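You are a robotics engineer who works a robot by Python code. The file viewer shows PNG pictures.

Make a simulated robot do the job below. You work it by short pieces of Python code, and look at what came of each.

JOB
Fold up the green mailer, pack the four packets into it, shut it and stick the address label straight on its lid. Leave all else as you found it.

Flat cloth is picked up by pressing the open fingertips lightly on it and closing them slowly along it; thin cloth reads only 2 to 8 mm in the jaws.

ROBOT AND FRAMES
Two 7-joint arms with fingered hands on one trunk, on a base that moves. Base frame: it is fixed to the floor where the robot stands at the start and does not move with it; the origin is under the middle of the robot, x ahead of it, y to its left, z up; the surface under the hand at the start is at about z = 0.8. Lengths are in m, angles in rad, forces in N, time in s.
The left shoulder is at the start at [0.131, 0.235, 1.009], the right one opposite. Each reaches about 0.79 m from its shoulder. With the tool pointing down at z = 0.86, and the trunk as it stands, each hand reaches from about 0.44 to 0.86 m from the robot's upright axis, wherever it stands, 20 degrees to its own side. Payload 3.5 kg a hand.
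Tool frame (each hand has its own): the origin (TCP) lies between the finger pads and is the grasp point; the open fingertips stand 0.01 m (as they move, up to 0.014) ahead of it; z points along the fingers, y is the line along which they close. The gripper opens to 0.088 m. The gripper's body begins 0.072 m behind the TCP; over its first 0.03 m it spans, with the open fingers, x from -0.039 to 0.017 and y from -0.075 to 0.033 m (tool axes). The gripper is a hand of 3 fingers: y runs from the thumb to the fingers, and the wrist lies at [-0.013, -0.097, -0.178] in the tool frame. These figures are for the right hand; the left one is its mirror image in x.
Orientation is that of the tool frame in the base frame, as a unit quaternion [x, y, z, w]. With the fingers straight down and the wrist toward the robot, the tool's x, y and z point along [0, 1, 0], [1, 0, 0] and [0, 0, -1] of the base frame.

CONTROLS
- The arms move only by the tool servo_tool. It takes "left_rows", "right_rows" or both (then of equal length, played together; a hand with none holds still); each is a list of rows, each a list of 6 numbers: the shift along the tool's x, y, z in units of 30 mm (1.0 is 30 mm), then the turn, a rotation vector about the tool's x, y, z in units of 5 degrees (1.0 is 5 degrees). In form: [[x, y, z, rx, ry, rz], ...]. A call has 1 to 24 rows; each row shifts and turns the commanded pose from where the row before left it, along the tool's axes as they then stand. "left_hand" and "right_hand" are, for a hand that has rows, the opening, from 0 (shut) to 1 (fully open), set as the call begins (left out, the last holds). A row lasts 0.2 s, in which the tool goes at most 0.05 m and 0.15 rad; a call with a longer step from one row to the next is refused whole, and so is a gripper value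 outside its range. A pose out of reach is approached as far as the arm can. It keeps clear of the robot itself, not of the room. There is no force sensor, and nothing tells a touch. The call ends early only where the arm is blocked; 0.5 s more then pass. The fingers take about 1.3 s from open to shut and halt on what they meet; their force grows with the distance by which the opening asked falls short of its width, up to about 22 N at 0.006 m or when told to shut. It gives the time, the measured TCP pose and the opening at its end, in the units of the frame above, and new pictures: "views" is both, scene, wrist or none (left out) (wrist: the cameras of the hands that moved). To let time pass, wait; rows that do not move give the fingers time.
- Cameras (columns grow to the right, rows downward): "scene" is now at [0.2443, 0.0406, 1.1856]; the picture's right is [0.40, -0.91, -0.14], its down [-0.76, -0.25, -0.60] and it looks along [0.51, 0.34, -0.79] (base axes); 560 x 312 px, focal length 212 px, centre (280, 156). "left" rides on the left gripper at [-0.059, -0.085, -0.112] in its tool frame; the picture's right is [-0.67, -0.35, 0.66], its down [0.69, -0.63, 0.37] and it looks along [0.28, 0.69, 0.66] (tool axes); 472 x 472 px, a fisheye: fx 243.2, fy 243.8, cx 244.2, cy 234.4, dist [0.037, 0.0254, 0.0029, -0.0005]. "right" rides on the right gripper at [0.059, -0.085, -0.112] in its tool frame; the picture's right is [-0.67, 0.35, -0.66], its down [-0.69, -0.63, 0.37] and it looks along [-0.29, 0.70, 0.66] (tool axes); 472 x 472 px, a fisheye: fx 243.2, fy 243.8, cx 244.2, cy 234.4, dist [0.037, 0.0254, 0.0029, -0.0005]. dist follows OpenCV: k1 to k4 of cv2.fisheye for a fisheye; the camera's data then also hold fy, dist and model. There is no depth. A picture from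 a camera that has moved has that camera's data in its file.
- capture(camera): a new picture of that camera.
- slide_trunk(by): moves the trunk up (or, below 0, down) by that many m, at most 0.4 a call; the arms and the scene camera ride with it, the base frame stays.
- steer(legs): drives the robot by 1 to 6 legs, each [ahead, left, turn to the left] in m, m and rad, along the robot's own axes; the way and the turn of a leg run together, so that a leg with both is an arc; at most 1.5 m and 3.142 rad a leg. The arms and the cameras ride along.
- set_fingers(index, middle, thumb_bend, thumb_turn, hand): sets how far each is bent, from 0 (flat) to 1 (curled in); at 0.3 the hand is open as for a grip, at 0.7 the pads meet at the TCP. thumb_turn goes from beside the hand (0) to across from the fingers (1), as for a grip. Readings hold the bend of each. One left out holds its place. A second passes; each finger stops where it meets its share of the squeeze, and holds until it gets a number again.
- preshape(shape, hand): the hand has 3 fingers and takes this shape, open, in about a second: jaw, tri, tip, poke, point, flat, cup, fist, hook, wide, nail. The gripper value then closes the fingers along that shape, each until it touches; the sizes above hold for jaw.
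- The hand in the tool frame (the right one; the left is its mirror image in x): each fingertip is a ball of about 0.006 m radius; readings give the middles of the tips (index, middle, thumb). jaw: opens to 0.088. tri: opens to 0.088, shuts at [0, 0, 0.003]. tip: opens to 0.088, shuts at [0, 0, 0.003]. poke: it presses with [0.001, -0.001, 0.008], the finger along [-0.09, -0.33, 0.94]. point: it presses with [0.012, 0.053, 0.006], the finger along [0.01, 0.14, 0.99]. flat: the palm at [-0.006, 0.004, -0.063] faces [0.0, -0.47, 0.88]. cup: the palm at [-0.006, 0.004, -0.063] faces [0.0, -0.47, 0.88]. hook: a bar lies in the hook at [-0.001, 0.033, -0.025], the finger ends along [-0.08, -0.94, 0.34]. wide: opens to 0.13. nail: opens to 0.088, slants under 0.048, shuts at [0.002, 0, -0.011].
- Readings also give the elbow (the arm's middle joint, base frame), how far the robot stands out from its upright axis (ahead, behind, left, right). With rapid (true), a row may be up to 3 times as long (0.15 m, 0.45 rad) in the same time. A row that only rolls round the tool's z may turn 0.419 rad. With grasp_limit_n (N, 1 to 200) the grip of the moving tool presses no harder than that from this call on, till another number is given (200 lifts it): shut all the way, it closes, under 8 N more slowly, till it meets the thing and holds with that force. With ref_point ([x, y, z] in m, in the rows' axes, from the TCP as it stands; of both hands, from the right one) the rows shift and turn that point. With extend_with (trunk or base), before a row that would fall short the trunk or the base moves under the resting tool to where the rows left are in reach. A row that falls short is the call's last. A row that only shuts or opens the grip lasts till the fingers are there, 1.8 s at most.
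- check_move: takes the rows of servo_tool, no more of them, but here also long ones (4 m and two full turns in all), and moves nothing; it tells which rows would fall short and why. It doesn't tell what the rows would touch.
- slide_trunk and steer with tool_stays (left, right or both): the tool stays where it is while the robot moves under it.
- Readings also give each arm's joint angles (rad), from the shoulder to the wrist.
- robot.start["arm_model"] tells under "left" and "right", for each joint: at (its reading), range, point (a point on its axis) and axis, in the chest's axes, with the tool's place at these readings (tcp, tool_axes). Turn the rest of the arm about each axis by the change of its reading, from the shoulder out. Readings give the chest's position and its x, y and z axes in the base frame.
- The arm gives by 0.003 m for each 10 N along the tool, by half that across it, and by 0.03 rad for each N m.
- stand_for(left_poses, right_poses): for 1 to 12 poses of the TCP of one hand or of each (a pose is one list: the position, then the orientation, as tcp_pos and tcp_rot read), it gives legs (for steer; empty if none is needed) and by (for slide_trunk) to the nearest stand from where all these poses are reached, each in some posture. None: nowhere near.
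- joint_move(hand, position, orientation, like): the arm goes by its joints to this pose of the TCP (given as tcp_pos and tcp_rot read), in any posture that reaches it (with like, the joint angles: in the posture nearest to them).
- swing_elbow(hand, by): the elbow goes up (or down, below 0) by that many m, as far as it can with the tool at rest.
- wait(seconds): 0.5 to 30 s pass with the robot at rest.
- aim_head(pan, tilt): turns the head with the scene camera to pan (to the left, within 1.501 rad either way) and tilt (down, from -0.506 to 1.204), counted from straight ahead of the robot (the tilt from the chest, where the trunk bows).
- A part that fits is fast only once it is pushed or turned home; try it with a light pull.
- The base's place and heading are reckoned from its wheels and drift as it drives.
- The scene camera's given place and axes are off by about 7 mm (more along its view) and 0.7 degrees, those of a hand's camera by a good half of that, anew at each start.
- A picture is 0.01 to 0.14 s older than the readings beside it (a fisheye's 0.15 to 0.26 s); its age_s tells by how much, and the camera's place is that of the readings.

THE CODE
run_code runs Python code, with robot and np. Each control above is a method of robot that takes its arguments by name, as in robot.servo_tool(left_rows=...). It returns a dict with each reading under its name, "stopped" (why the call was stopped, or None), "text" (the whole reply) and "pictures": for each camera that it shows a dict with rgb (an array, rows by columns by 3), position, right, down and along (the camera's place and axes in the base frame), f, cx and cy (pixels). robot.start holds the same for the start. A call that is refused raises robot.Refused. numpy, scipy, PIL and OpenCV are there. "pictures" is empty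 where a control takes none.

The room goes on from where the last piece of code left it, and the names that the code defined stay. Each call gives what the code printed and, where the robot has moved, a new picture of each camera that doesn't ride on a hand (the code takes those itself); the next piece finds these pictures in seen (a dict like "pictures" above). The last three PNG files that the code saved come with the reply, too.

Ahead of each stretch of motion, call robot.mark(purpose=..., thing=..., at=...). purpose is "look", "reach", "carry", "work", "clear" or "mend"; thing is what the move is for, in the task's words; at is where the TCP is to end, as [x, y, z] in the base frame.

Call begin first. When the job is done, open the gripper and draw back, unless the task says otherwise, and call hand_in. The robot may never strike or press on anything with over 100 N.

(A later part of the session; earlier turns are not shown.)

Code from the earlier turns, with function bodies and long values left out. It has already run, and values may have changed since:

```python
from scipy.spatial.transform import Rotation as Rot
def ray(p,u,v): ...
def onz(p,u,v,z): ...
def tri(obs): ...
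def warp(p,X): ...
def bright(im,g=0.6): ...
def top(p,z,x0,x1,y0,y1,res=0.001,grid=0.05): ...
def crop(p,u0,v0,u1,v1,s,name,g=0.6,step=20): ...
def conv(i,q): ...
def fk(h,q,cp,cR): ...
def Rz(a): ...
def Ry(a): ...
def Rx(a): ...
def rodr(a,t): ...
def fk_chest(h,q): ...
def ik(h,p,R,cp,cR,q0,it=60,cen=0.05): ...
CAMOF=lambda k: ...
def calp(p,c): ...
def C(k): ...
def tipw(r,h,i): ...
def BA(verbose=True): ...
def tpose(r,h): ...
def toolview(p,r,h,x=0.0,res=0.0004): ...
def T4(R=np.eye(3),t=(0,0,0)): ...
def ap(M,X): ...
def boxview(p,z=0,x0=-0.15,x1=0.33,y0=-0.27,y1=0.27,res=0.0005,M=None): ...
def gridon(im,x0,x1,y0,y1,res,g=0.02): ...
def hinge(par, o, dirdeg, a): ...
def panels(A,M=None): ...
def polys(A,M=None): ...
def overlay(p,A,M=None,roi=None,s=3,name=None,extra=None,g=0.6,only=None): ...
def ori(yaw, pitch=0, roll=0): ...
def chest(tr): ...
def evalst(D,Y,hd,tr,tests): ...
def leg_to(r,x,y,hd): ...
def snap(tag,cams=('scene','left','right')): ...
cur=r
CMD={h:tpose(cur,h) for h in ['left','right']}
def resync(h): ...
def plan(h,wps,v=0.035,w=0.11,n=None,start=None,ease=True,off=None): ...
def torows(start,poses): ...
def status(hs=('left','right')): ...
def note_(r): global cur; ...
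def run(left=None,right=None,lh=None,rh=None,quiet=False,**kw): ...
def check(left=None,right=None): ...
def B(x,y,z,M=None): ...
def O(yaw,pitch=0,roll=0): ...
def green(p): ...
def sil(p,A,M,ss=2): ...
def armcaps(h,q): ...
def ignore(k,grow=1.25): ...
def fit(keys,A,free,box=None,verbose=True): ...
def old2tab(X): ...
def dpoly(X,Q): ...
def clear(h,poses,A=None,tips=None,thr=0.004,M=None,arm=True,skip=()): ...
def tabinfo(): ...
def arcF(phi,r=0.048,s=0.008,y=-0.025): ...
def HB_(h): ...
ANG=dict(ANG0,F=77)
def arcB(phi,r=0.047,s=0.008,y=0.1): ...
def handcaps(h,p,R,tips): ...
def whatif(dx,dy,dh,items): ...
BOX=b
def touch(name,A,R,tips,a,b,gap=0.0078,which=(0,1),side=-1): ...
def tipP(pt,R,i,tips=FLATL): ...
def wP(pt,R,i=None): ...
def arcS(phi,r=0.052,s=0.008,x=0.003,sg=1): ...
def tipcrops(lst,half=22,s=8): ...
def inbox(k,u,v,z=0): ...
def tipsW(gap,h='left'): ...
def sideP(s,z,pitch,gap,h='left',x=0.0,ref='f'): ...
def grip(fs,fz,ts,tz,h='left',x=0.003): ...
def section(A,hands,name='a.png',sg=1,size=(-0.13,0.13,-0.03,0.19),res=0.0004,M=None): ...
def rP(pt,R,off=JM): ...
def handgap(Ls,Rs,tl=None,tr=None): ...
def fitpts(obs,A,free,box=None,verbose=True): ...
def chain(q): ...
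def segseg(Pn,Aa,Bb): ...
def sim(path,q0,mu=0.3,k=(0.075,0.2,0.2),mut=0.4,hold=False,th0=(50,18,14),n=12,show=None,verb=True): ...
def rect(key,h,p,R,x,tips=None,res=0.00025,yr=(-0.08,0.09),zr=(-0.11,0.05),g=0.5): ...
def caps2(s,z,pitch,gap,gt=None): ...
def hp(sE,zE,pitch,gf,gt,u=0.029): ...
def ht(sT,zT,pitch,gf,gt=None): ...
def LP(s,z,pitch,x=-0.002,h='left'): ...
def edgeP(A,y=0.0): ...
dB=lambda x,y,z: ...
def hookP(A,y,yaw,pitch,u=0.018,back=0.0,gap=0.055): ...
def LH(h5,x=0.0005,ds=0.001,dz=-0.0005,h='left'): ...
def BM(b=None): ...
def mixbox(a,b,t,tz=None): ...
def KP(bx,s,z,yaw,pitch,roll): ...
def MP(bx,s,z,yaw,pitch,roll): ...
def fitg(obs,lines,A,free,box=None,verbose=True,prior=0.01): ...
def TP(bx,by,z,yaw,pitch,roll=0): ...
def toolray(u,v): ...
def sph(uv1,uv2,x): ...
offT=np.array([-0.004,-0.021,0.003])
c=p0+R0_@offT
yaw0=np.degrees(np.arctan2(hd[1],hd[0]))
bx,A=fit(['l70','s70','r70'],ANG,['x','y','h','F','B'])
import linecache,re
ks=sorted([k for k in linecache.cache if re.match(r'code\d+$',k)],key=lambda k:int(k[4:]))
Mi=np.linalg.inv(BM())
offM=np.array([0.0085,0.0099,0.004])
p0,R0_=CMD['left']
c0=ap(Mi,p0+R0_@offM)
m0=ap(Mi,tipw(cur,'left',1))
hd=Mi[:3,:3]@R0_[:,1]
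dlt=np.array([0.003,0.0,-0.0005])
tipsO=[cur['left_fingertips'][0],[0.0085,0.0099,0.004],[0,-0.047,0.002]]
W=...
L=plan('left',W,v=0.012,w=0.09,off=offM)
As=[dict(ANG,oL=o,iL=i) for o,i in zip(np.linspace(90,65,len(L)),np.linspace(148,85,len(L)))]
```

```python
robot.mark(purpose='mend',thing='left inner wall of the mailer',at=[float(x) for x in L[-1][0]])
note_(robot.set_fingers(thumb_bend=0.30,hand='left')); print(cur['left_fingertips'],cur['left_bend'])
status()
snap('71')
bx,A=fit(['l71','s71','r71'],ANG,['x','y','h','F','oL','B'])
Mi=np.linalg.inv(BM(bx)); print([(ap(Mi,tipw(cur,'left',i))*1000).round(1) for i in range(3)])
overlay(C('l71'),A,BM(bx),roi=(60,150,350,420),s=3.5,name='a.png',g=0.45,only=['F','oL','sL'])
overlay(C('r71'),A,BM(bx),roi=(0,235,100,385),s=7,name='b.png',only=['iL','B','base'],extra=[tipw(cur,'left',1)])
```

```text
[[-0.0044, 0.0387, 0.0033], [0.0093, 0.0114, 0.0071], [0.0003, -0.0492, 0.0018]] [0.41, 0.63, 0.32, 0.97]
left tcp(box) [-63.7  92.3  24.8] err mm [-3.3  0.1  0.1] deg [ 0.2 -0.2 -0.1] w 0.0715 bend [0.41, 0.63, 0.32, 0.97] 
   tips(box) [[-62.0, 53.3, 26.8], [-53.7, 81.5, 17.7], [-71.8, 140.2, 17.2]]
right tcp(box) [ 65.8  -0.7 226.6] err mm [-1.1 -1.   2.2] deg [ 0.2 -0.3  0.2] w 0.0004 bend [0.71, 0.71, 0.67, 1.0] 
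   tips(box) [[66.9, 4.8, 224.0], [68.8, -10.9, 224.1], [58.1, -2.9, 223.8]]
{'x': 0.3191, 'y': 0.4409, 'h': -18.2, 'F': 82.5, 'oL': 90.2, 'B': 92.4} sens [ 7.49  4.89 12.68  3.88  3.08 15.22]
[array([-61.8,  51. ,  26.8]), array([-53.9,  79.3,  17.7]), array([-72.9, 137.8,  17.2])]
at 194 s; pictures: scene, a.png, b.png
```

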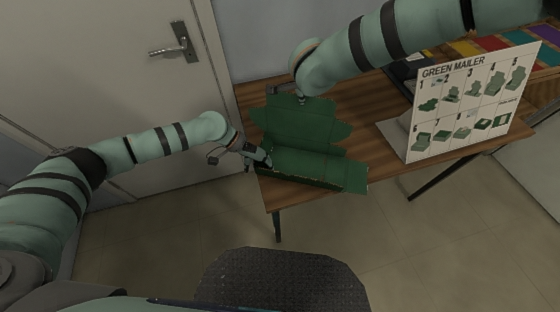

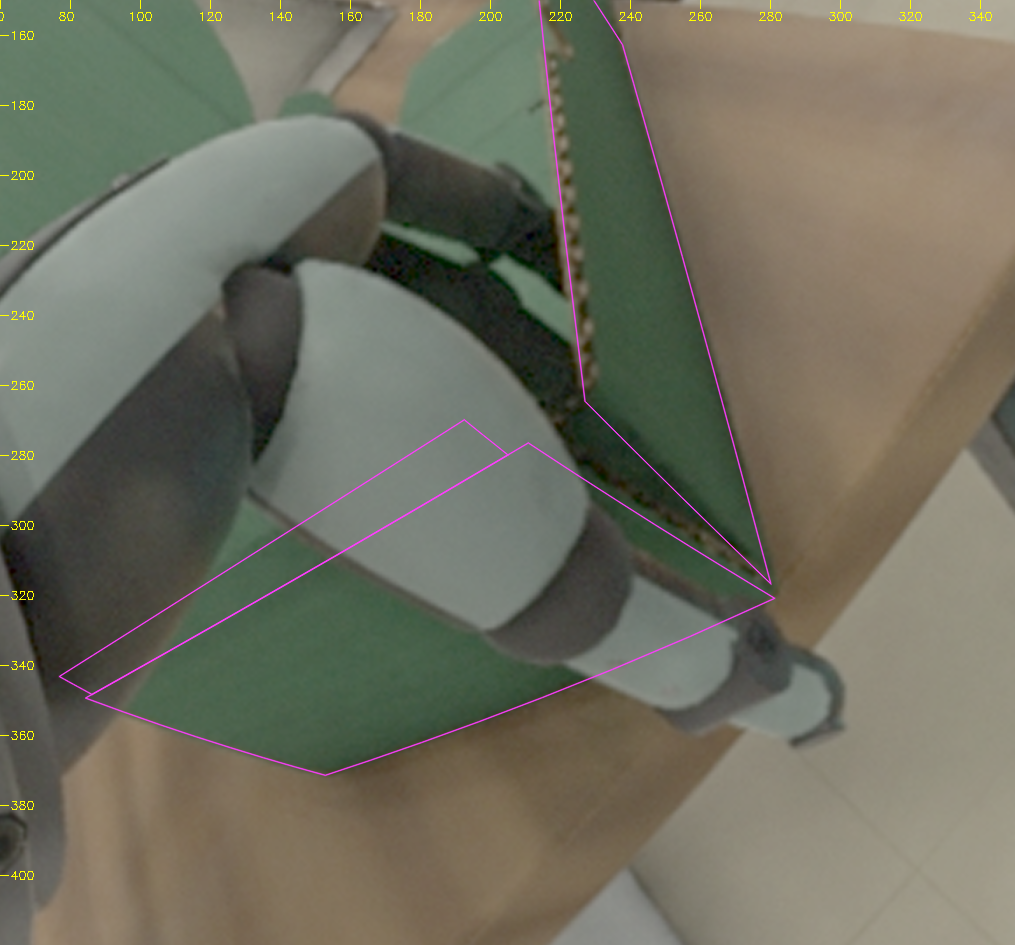

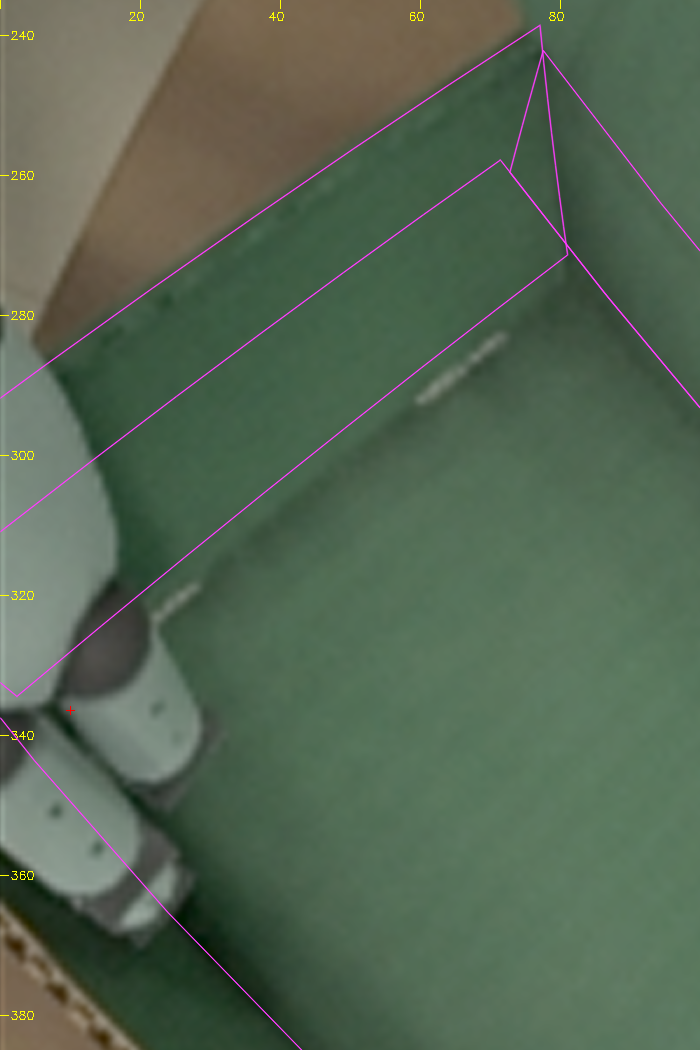

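```python
BOX.update(x=0.3192,y=0.4407,h=-18.1)
Mi=np.linalg.inv(BM()); offM=np.array([0.0085,0.0099,0.004])
tipsO=[cur['left_fingertips'][0],[0.0085,0.0099,0.004],cur['left_fingertips'][2]]
W=[MP(-0.054,0.0295,0.027,-76,15,-7),MP(-0.053,0.031,0.039,-70,19,-5),MP(-0.052,0.031,0.053,-62,21,-3),MP(-0.050,0.025,0.073,-55,22,0),MP(-0.052,0.014,0.100,-51,24,0)]
L=plan('left',W,v=0.012,w=0.09,off=offM)
As=[dict(ANG,oL=o,iL=i) for o,i in zip(np.linspace(90,65,len(L)),np.linspace(148,85,len(L)))]
clear('left',L,As,tips=tipsO,thr=0.005)
robot.mark(purpose='mend',thing='left inner wall of the mailer',at=[float(x) for x in L[-1][0]])
run(left=L+[L[-1]]); print(cur['left_fingertips'])
snap('72')
bx,A=fit(['l72','s72','r72'],dict(ANG,oL=72,iL=95),['x','y','h','F','oL','iL','B'])
Mi=np.linalg.inv(BM(bx)); print([(ap(Mi,tipw(cur,'left',i))*1000).round(1) for i in range(3)])
overlay(C('l72'),A,BM(bx),roi=(60,120,380,440),s=3,name='a.png',g=0.45,only=['F','oL','sL','iL'])
overlay(C('r72'),A,BM(bx),roi=(0,215,120,415),s=5,name='b.png',only=['iL','B','base'],extra=[tipw(cur,'left',1)])
crop(C('s72'),225,120,305,195,11,'c.png',step=10)
```

```text
left n 11 joint margin 0.53 ikerr 0.0000 {'F/tip0': (np.float64(3.9), 0), 'oL/tbase': (np.float64(2.0), 1), 'sL/tbase': (np.float64(2.3), 0), 'iL/tbase': (np.float64(2.3), 0), 'iL/tip1': (np.float64(-6.0), 5)}
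left tcp(box) [-64.9 101.3  98.9] err mm [-2.5  1.3 -0.2] deg [ 0.  -0.2 -0.1] w 0.0731 bend [0.41, 0.64, 0.33, 0.98] 
   tips(box) [[-45.3, 69.9, 111.7], [-51.4, 99.0, 99.1], [-92.2, 137.4, 77.5]]
[[-0.0044, 0.0387, 0.0033], [0.0091, 0.0094, 0.004], [0.0014, -0.0501, 0.0011]]
{'x': 0.309, 'y': 0.433, 'h': -9.9, 'F': 62.6, 'oL': 57.9, 'iL': 72.2, 'B': 90.7} sens [ 6.3   4.53 11.27  2.04  2.87  0.8  14.54]
[array([-26.1,  85. , 111.7]), array([-28. , 114.6,  99.1]), array([-62.9, 158.5,  77.5])]
at 197 s; pictures: scene, a.png, b.png, c.png
```

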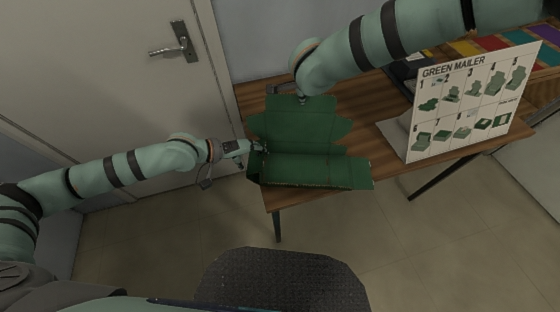

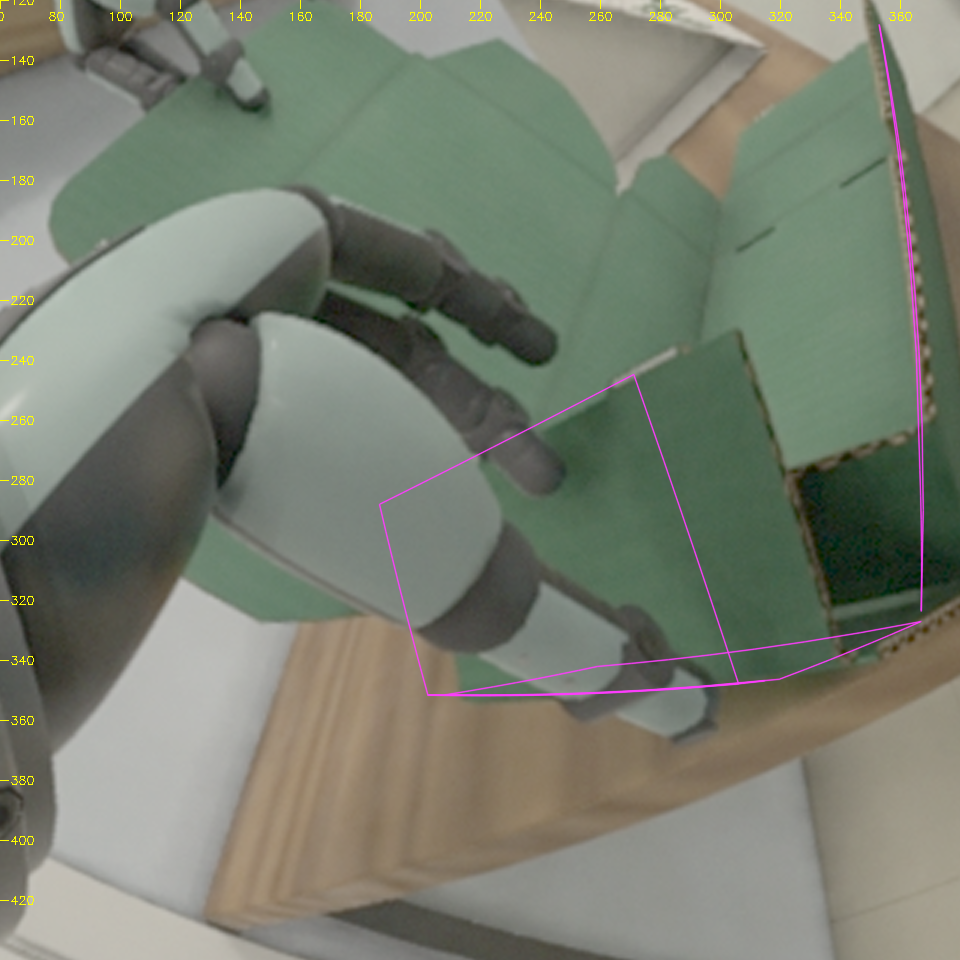

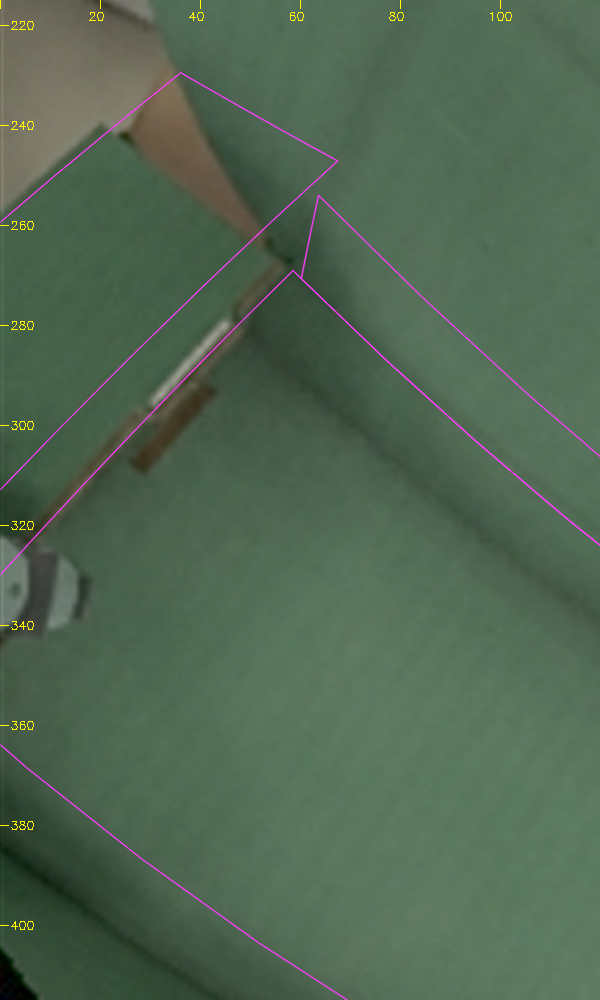

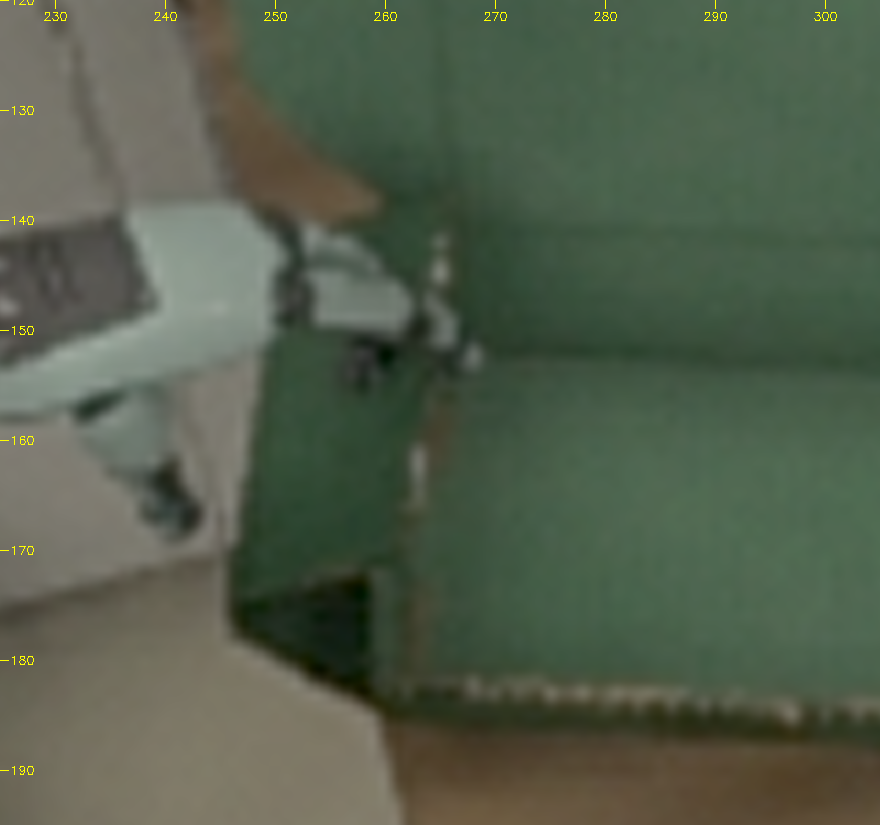

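```python
crop(C('l72'),150,60,472,400,3,'a.png',step=20)
crop(C('r72'),0,140,330,472,3,'b.png',step=20)
crop(C('s72'),230,85,390,205,7,'c.png',step=10)
status()
```

```text
left tcp(box) [-64.9 101.3  98.9] err mm [-2.5  1.3 -0.2] deg [ 0.  -0.2 -0.1] w 0.0731 bend [0.41, 0.64, 0.33, 0.98] 
   tips(box) [[-45.3, 69.9, 111.7], [-51.4, 99.0, 99.1], [-92.2, 137.4, 77.5]]
right tcp(box) [ 66.5  -1.2 226.3] err mm [-1.2 -1.   1.9] deg [ 0.2 -0.3  0.2] w 0.0004 bend [0.71, 0.71, 0.67, 1.0] 
   tips(box) [[66.7, 4.0, 223.3], [70.0, -12.1, 223.3], [58.8, -5.0, 224.0]]
at 197 s; pictures: a.png, b.png, c.png
```

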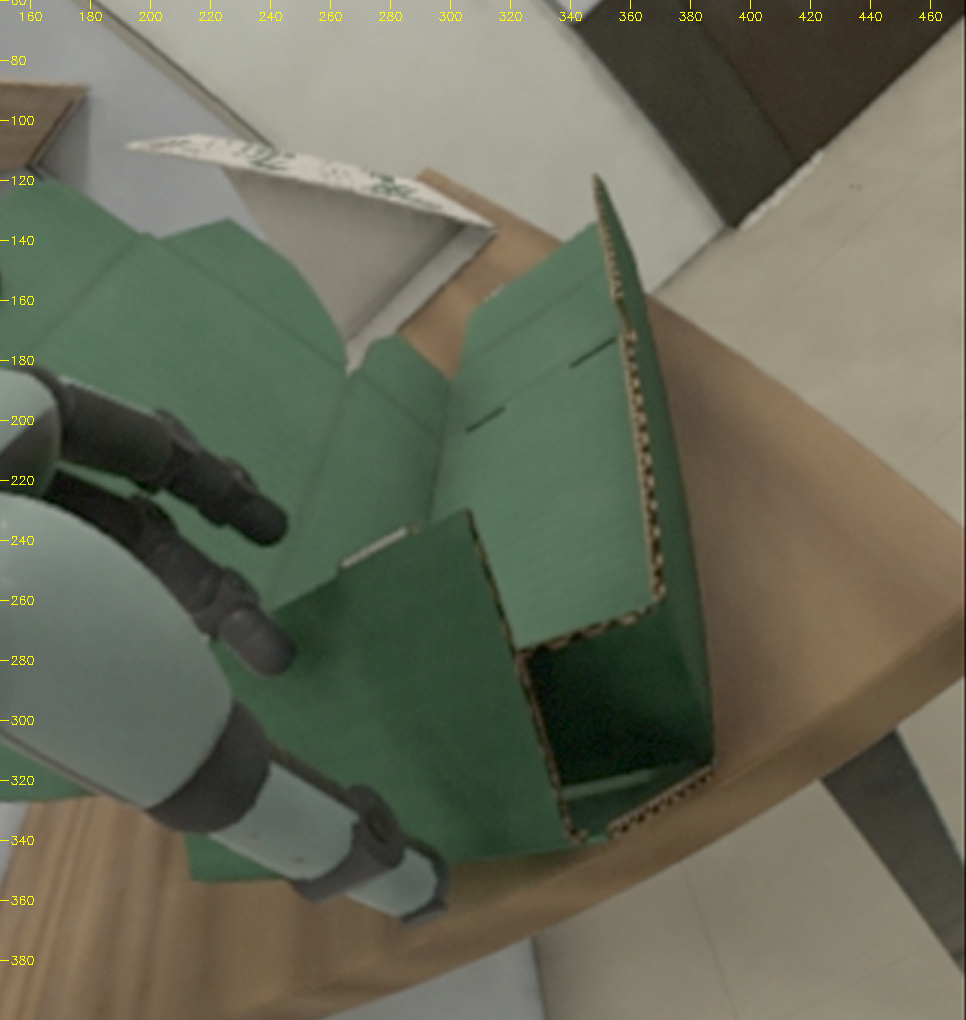

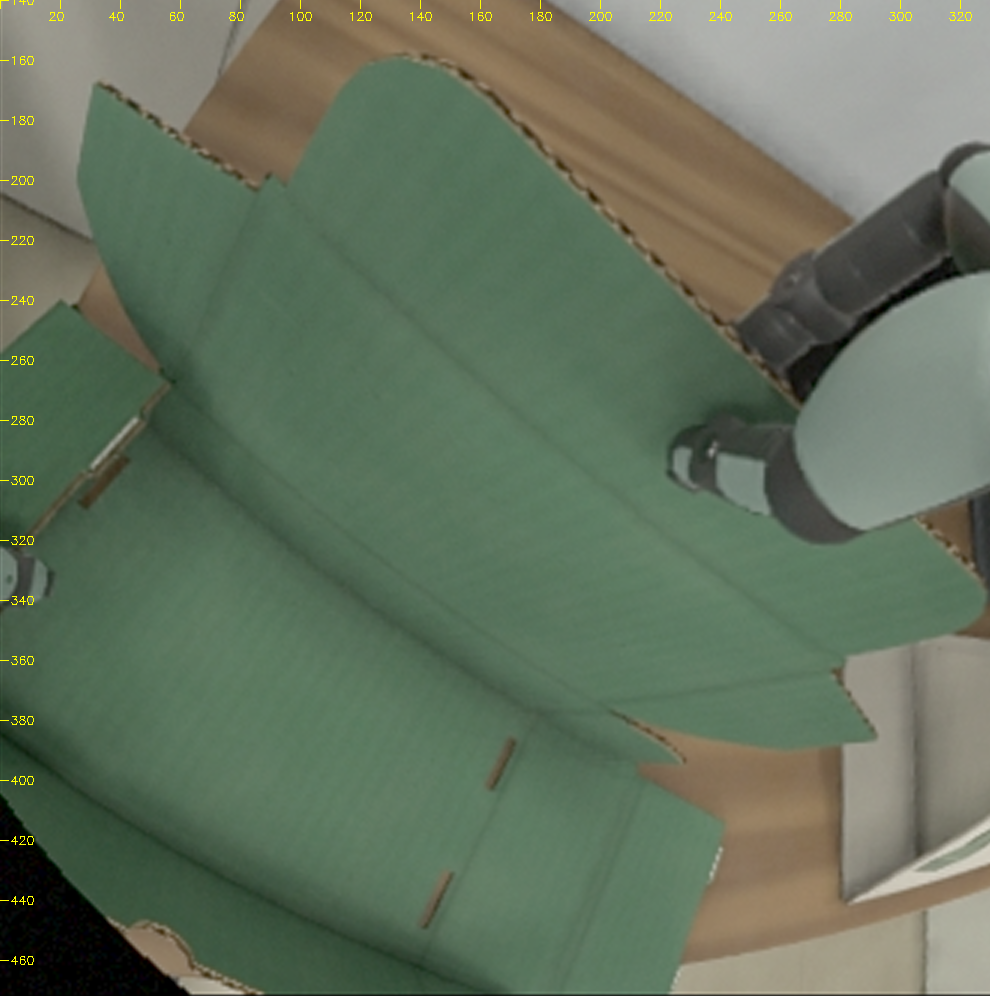

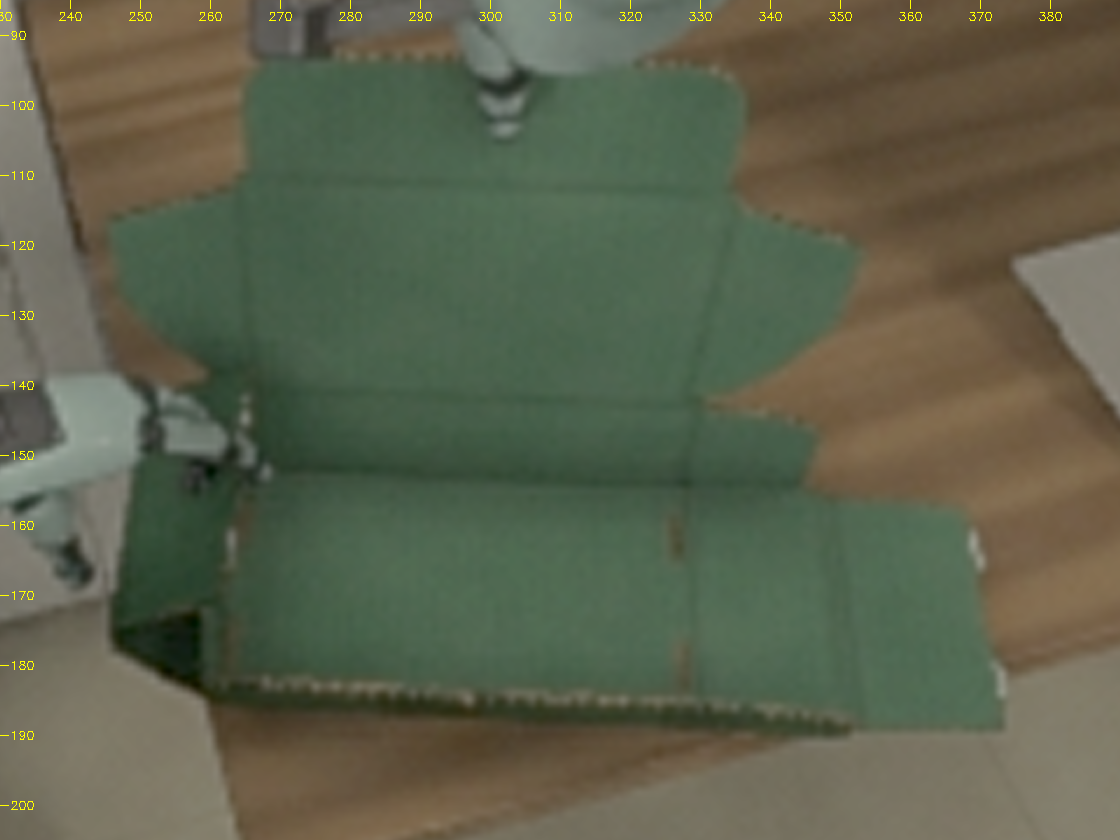

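```python
obs=[('r72','base',(0.034,-0.1043,-0.001),(167,394.5)),('r72','base',(-0.034,-0.1043,-0.001),(145.5,440)),('r72','base',(0.034,0.1043,-0.001),(35,300.5)),
('l72','base',(0.034,-0.1043,-0.001),(311.5,200)),('l72','base',(-0.034,-0.1043,-0.001),(347.5,177.5)),
('l72','F',(0.064,-0.1085,-0.001),(370,259)),('l72','oL',(0,0.0645,-0.001),(387.5,316)),('l72','oL',(0.065,0.0645,-0.001),(352,338.5)),
('l72','iL',(0.062,0.059,-0.001),(306,230.5)),('l72','iL',(0,0.061,-0.001),(341,338.5)),('l72','iL',(0.0635,0.034,-0.002),(275,242.5)),
('r72','iL',(0.0635,-0.034,-0.002),(38,288)),('r72','iL',(0.062,-0.059,-0.002),(55,266)),('r72','iL',(0,-0.061,-0.001),(21,240.5)),
('r72','wL',(0.057,-0.098,-0.001),(33,168)),('r72','wR',(0.057,0.098,-0.001),(291.5,386)),('r72','B',(0.065,-0.1,0),(202,377))]
lines=[('l72','eFL',(0,0.063,-0.001),(0.04,0.0605,-0.001),[(350,270),(330,276)]),('l72','F',(0.064,-0.11,-0.001),(0.064,0.11,-0.001),[(365,215),(360,175)])]
b0=dict(BOX,x=0.295,y=0.436,h=-9)
bx,A=fitg(obs,lines,dict(ANG,oL=55,iL=100,F=76),['x','y','h','F','oL','sL','iL','B','lid','eFL'],box=b0)
Mi=np.linalg.inv(BM(bx)); print([(ap(Mi,tipw(cur,'left',i))*1000).round(1) for i in range(3)],[(ap(Mi,tipw(cur,'right',i))*1000).round(1) for i in range(3)])
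overlay(C('l72'),A,BM(bx),roi=(150,100,420,400),s=3.5,name='a.png')
overlay(C('s72'),A,BM(bx),roi=(230,85,390,205),s=7,name='b.png')
```

```text
{'x': (0.2932, 0.5), 'y': (0.4319, 0.6), 'h': (-8.0, 0.2), 'F': (76.4, 0.5), 'oL': (55.5, 0.7), 'sL': (10.7, 5.3), 'iL': (80.6, 5.1), 'B': (89.8, 1.5), 'lid': (-8.4, 2.6), 'eFL': (83.5, 2.4)} 
 res [ 1.3  0.5  1.1  0.   1.7  1.9  1.9  0.9  2.1  0.6  0.2  1.4  2.1  0.3
  0.9 -0.1  0.3 -0.8 -2.8  0.4 -0.5  1.3  0.2 -0.8  1.1  0.4 -0.   0.5
 -0.5  0.6  2.7 -1.2 -2.1 -0.4 -0.6  0.3 -0.5  0.5]
[array([ -7.9,  89.1, 111.7]), array([ -8.8, 118.8,  99.1]), array([-42.2, 163.8,  77.5])] [array([ 90.9,   4.6, 223.3]), array([ 91.3, -11.8, 223.3]), array([ 81.5,  -2.8, 224. ])]
at 197 s; pictures: a.png, b.png
```

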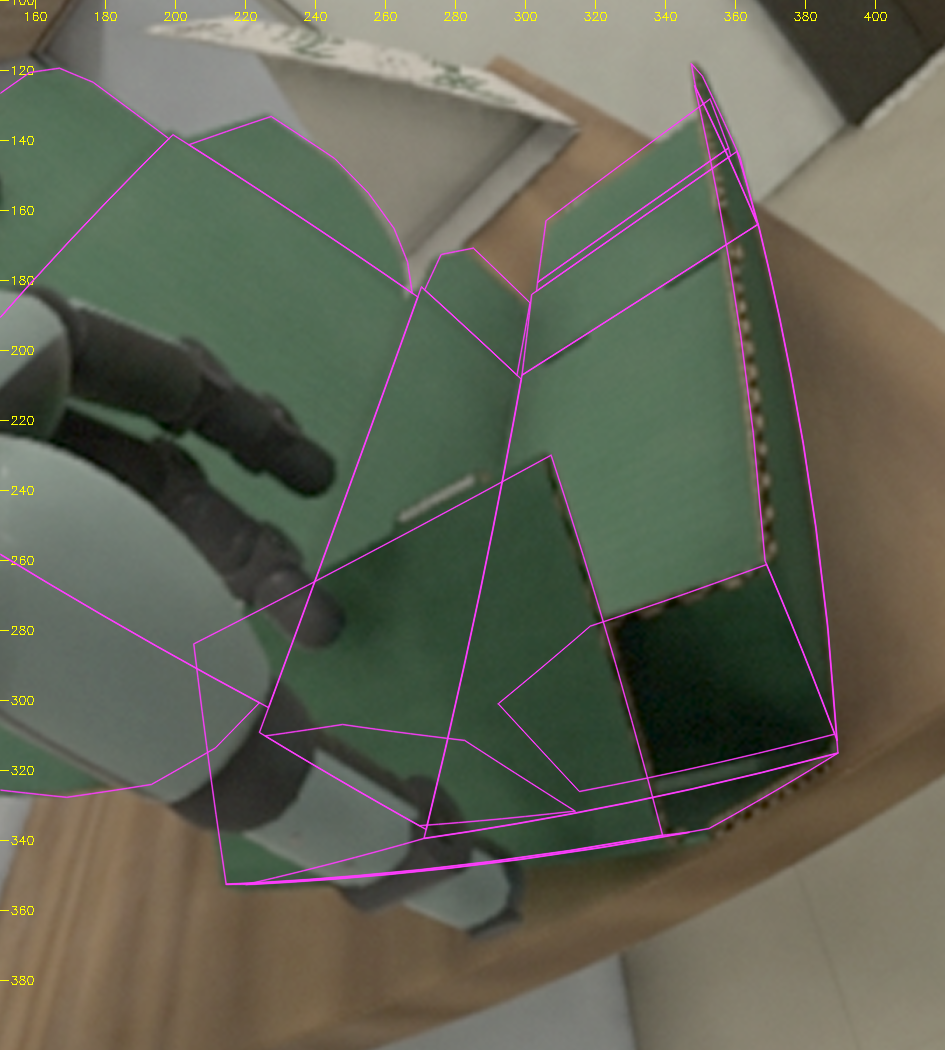

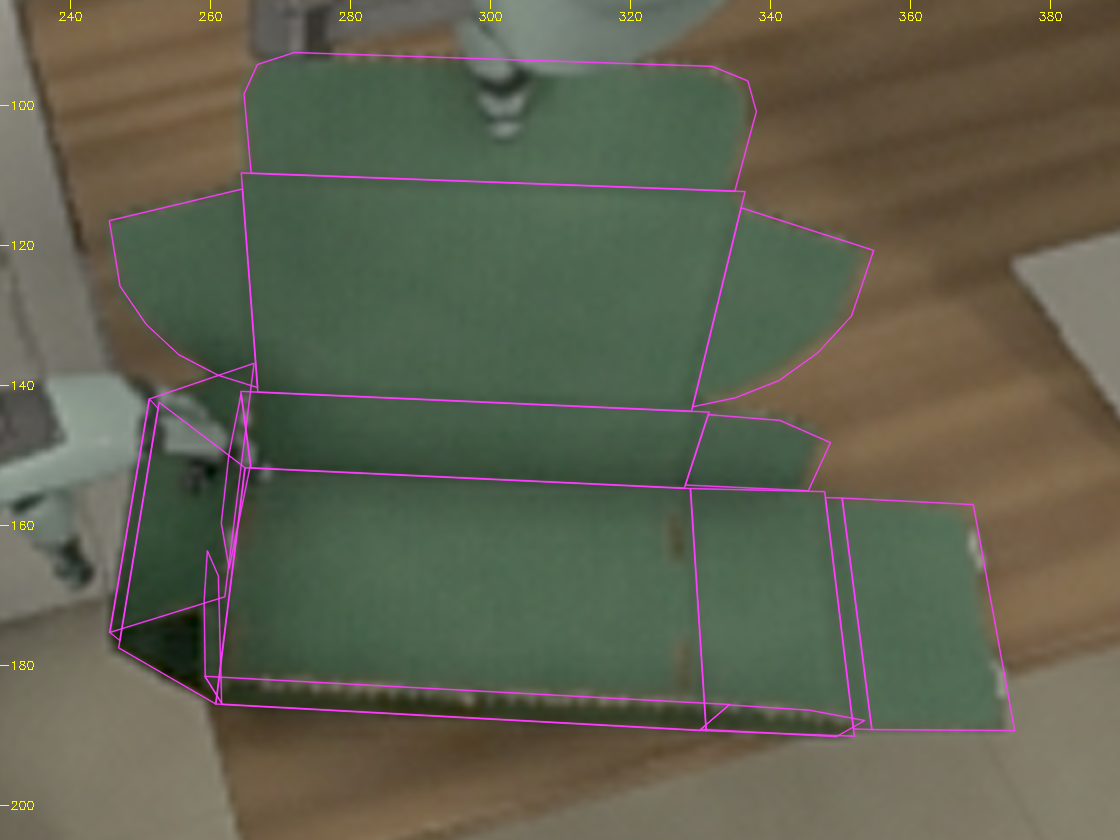

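```python
BOX.update(x=bx['x'],y=bx['y'],h=bx['h']); ANG.update({k:A[k] for k in ['F','oL','sL','iL','B','lid','eFL']})
def TM(T,M,spin,oT,oM,dl=(0.003,0,-0.0005)):
    """thumb tip at T (box), finger toward M; spin=0 keeps tool x level-ish, spin>0 leans the wrist to the left"""
    T=np.array(T,float); d=np.array(M)-T; d/=np.linalg.norm(d); v=np.array(oM)-np.array(oT); v/=np.linalg.norm(v)
    zt=np.array([0,0,1.])-v*v[2]; zt/=np.linalg.norm(zt); Et=np.c_[v,zt,np.cross(v,zt)]
    zb=np.array([0,0,-1.])+d*d[2]; zb/=np.linalg.norm(zb); zb=Rot.from_rotvec(-d*np.radians(spin)).apply(zb); Eb=np.c_[d,zb,np.cross(d,zb)]
    R=BM()[:3,:3]@Eb@Et.T
    return (B(*(T+np.array(dl))),R)
def onI(A,d,bxx,r=0.008):
    F_,_=panels(A); X=ap(F_['iL'],(d,0,-r)); X[0]=bxx; return X
oT=np.array([-0.0005,-0.028,0.0025]); oM=np.array([0.009,0.040,0.0025]); oI=np.array([-0.0055,0.049,0.002]); Lg=np.linalg.norm(oM-oT)
T1=np.array([-0.0725,0.1115,0.052])
states=[(55.5,78),(60,100),(70,103),(80,112),(86,125)]
Ms=[]
for o,i in states:
    X=onI(dict(ANG,oL=o,iL=i,sL=10),0.052,0); X[0]=T1[0]+np.sqrt(Lg**2-np.sum((X[1:]-T1[1:])**2)); Ms.append(X); print(o,i,(X*1000).round(1))
for spins in [(20,15,10,5,0),(40,30,22,12,5),(55,40,30,18,8)]:
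    poses=[]
    for X,sp in zip(Ms,spins):
        p,R=TM(T1,X,sp,oT,oM); poses.append((p-R@oT,R))
    print(spins,[ (ap(np.linalg.inv(BM()),p+R@np.array([0.013,-0.097,-0.178]))*1000).round(0).tolist() for p,R in poses])
    clear('left',[poses[0]]*3+poses,[dict(ANG,F=90)]*3+[dict(ANG,oL=o,iL=i,sL=10,F=90) for o,i in states],tips=[oI,oM,oT],thr=0.005)
```

```text
55.5 78 [-21.8 114.1  98.2]
60 100 [-12.   96.4  80.7]
70 103 [-14.5  82.3  74.2]
80 112 [-17.6  71.1  60. ]
86 125 [-18.1  70.2  44.7]
(20, 15, 10, 5, 0) [[-232.0, 187.0, 126.0], [-180.0, 210.0, 177.0], [-152.0, 213.0, 194.0], [-116.0, 194.0, 220.0], [-93.0, 158.0, 238.0]]
left n 8 joint margin 0.40 ikerr 0.0000 {'F/tip2': (np.float64(-0.7), 5), 'eFL/tip2': (np.float64(-0.7), 5), 'iL/tip1': (np.float64(1.3), 5), 'iL/tip0': (np.float64(2.9), 3), 'oL/tip2': (np.float64(-0.9), 7), 'iL/tip2': (np.float64(2.8), 7), 'sL/tip2': (np.float64(3.4), 7)}
(40, 30, 22, 12, 5) [[-208.0, 238.0, 98.0], [-160.0, 248.0, 155.0], [-132.0, 242.0, 180.0], [-103.0, 211.0, 214.0], [-84.0, 171.0, 235.0]]
left n 8 joint margin 0.50 ikerr 0.0000 {'F/tip2': (np.float64(-0.7), 0), 'eFL/tip2': (np.float64(-0.7), 0), 'iL/tip1': (np.float64(1.3), 5), 'oL/tip2': (np.float64(-0.9), 7), 'iL/tip2': (np.float64(1.9), 7), 'sL/tip2': (np.float64(2.0), 7)}
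(55, 40, 30, 18, 8) [[-184.0, 267.0, 69.0], [-146.0, 268.0, 136.0], [-118.0, 259.0, 167.0], [-92.0, 224.0, 207.0], [-78.0, 178.0, 233.0]]
left n 8 joint margin 0.56 ikerr 0.0000 {'F/tip2': (np.float64(-0.7), 0), 'eFL/tip2': (np.float64(-0.7), 0), 'iL/tip1': (np.float64(1.3), 5), 'oL/tip2': (np.float64(-1.3), 7), 'sL/tip2': (np.float64(1.1), 7), 'iL/tip2': (np.float64(1.1), 7)}
at 197 s; pictures: none, as the robot has not moved
```

```python
T0=np.array([-0.0895,0.111,0.052]); dM=Ms[0]-T1+np.array([0,0,0.006])
W=[TM((-0.068,0.146,0.084),(-0.012,0.112,0.108),12,oT,oM),TM((-0.088,0.127,0.066),(-0.030,0.112,0.104),28,oT,oM),TM(T0,T0+dM,38,oT,oM)]
L=plan('left',W,v=0.022,w=0.11,off=oT)
clear('left',L,ANG,tips=[oI,oM,oT],thr=0.007)
robot.mark(purpose='reach',thing='front wall of the mailer',at=[float(x) for x in L[-1][0]])
note_(robot.set_fingers(index=0.30,middle=0.39,thumb_bend=0.50,hand='left')); print(cur['left_fingertips'],cur['left_bend'])
run(left=L+[L[-1]]); print(cur['left_fingertips'])
snap('73')
overlay(C('l73'),ANG,roi=(130,120,400,400),s=3.5,name='a.png',g=0.5,only=['F','oL','sL','iL','eFL'],extra=[tipw(cur,'left',i) for i in range(3)])
overlay(C('s73'),ANG,roi=(200,110,330,210),s=8,name='b.png',only=['F','oL','sL','iL','base'],extra=[tipw(cur,'left',i) for i in range(3)])
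```

```text
left n 12 joint margin 0.36 ikerr 0.0000 {'F/tip2': (np.float64(2.9), 11), 'eFL/tip2': (np.float64(2.9), 11), 'iL/tip1': (np.float64(6.6), 11)}
[[-0.0049, 0.0483, 0.0027], [0.0101, 0.0383, 0.0024], [-0.0017, -0.0288, 0.0024]] [0.33, 0.4, 0.5, 0.99]
left tcp(box) [-72.9 110.7  74.8] err mm [-2.9 -0.   0.5] deg [ 0.2 -0.   0.1] w 0.0624 bend [0.33, 0.39, 0.49, 0.99] 
   tips(box) [[-43.1, 101.4, 112.1], [-40.3, 113.9, 100.5], [-92.0, 110.6, 50.9]]
[[-0.0049, 0.0483, 0.0027], [0.0103, 0.0402, 0.0034], [-0.0017, -0.0305, 0.0018]]
at 201 s; pictures: scene, a.png, b.png
```

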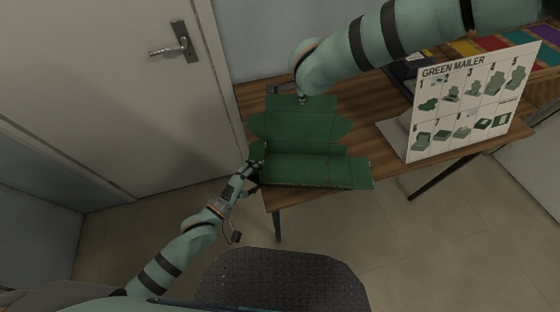

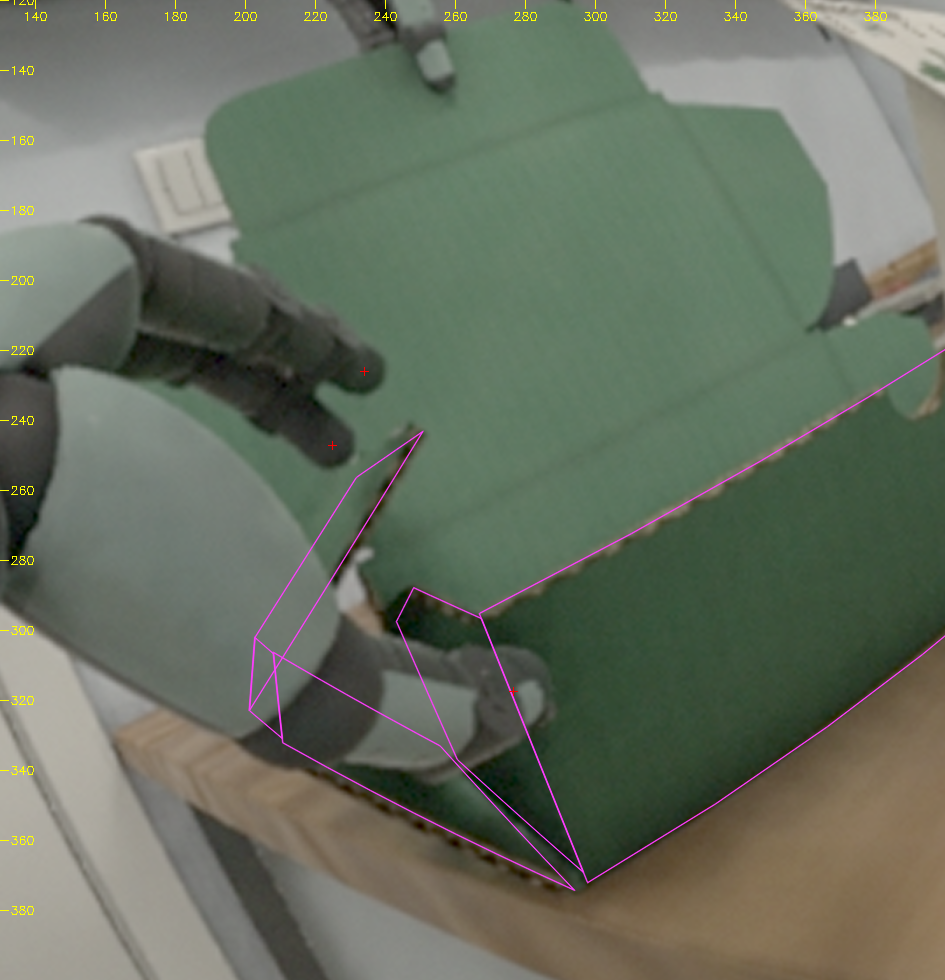

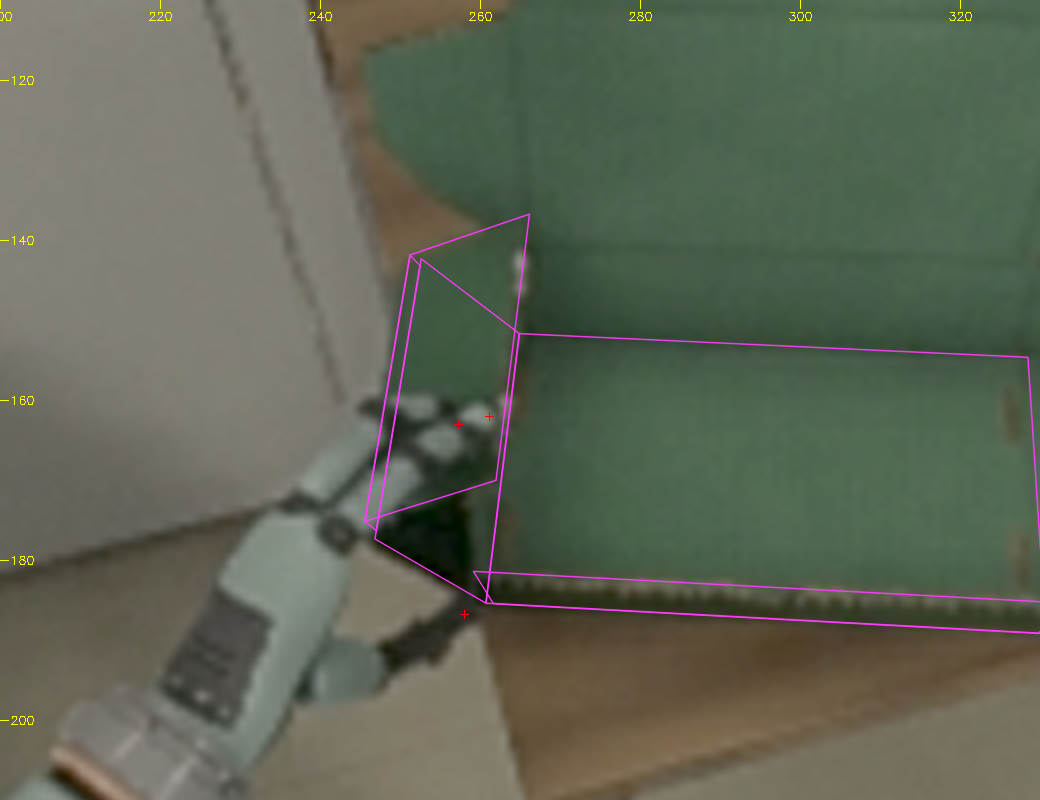

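```python
oT=np.array(cur['left_fingertips'][2]); oM=np.array(cur['left_fingertips'][1]); oI=np.array(cur['left_fingertips'][0]); Lg=np.linalg.norm(oM-oT); print(Lg)
p0,R0_=CMD['left']; c=p0+R0_@oT
L=plan('left',[(c+dB(0.008,0,0.0005),R0_),(c+dB(0.0225,0,0.002),R0_)],n=6,off=oT)
pr,Rr_=CMD['right']; Rr=plan('right',[(pr+np.array([0,0,-0.0035]),Rr_)],n=2,ease=False)
robot.mark(purpose='work',thing='front wall of the mailer',at=[float(x) for x in L[-1][0]])
run(left=L+[L[-1]],right=Rr); print(cur['left_fingertips'])
snap('74')
bx,A=fit(['l74','s74','r74'],dict(ANG,F=85),['x','y','h','F','B','lid'])
Mi=np.linalg.inv(BM(bx)); print([(ap(Mi,tipw(cur,'left',i))*1000).round(1) for i in range(3)])
overlay(C('l74'),A,BM(bx),roi=(130,120,440,420),s=3.3,name='a.png',g=0.5,only=['F','oL','sL','iL','eFL','B','lid'],extra=[tipw(cur,'left',i) for i in range(3)])
overlay(C('s74'),A,BM(bx),roi=(200,85,390,210),s=5.5,name='b.png',extra=[tipw(cur,'left',i) for i in range(3)])
overlay(C('r74'),A,BM(bx),roi=(0,140,330,472),s=3,name='c.png')
```

```text
0.07172900389661074
left tcp(box) [-54.2 110.5  77.2] err mm [-6.7 -0.2  0.9] deg [ 0.2  0.1 -0. ] w 0.0608 bend [0.31, 0.39, 0.49, 0.99] 
   tips(box) [[-24.2, 101.2, 114.2], [-21.5, 113.6, 102.8], [-71.5, 110.6, 55.8]]
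right tcp(box) [ 87.7  -1.6 224.2] err mm [-3.4 -2.   3.3] deg [ 0.2 -0.3  0.2] w 0.0004 bend [0.71, 0.71, 0.67, 1.0] 
   tips(box) [[88.7, 3.6, 221.4], [90.0, -8.4, 221.2], [79.2, -2.2, 221.0]]
[[-0.0048, 0.0482, 0.0028], [0.0103, 0.0402, 0.0034], [-0.0015, -0.0274, 0.0015]]
{'x': 0.2913, 'y': 0.4316, 'h': -7.7, 'F': 94.4, 'B': 86.6, 'lid': -4.2} sens [ 7.63  5.1  13.08  3.56 14.73 11.27]
[array([-21.8, 101.9, 114.2]), array([-19. , 114.3, 102.8]), array([-69. , 111.6,  55.8])]
at 203 s; pictures: scene, a.png, b.png, c.png
```

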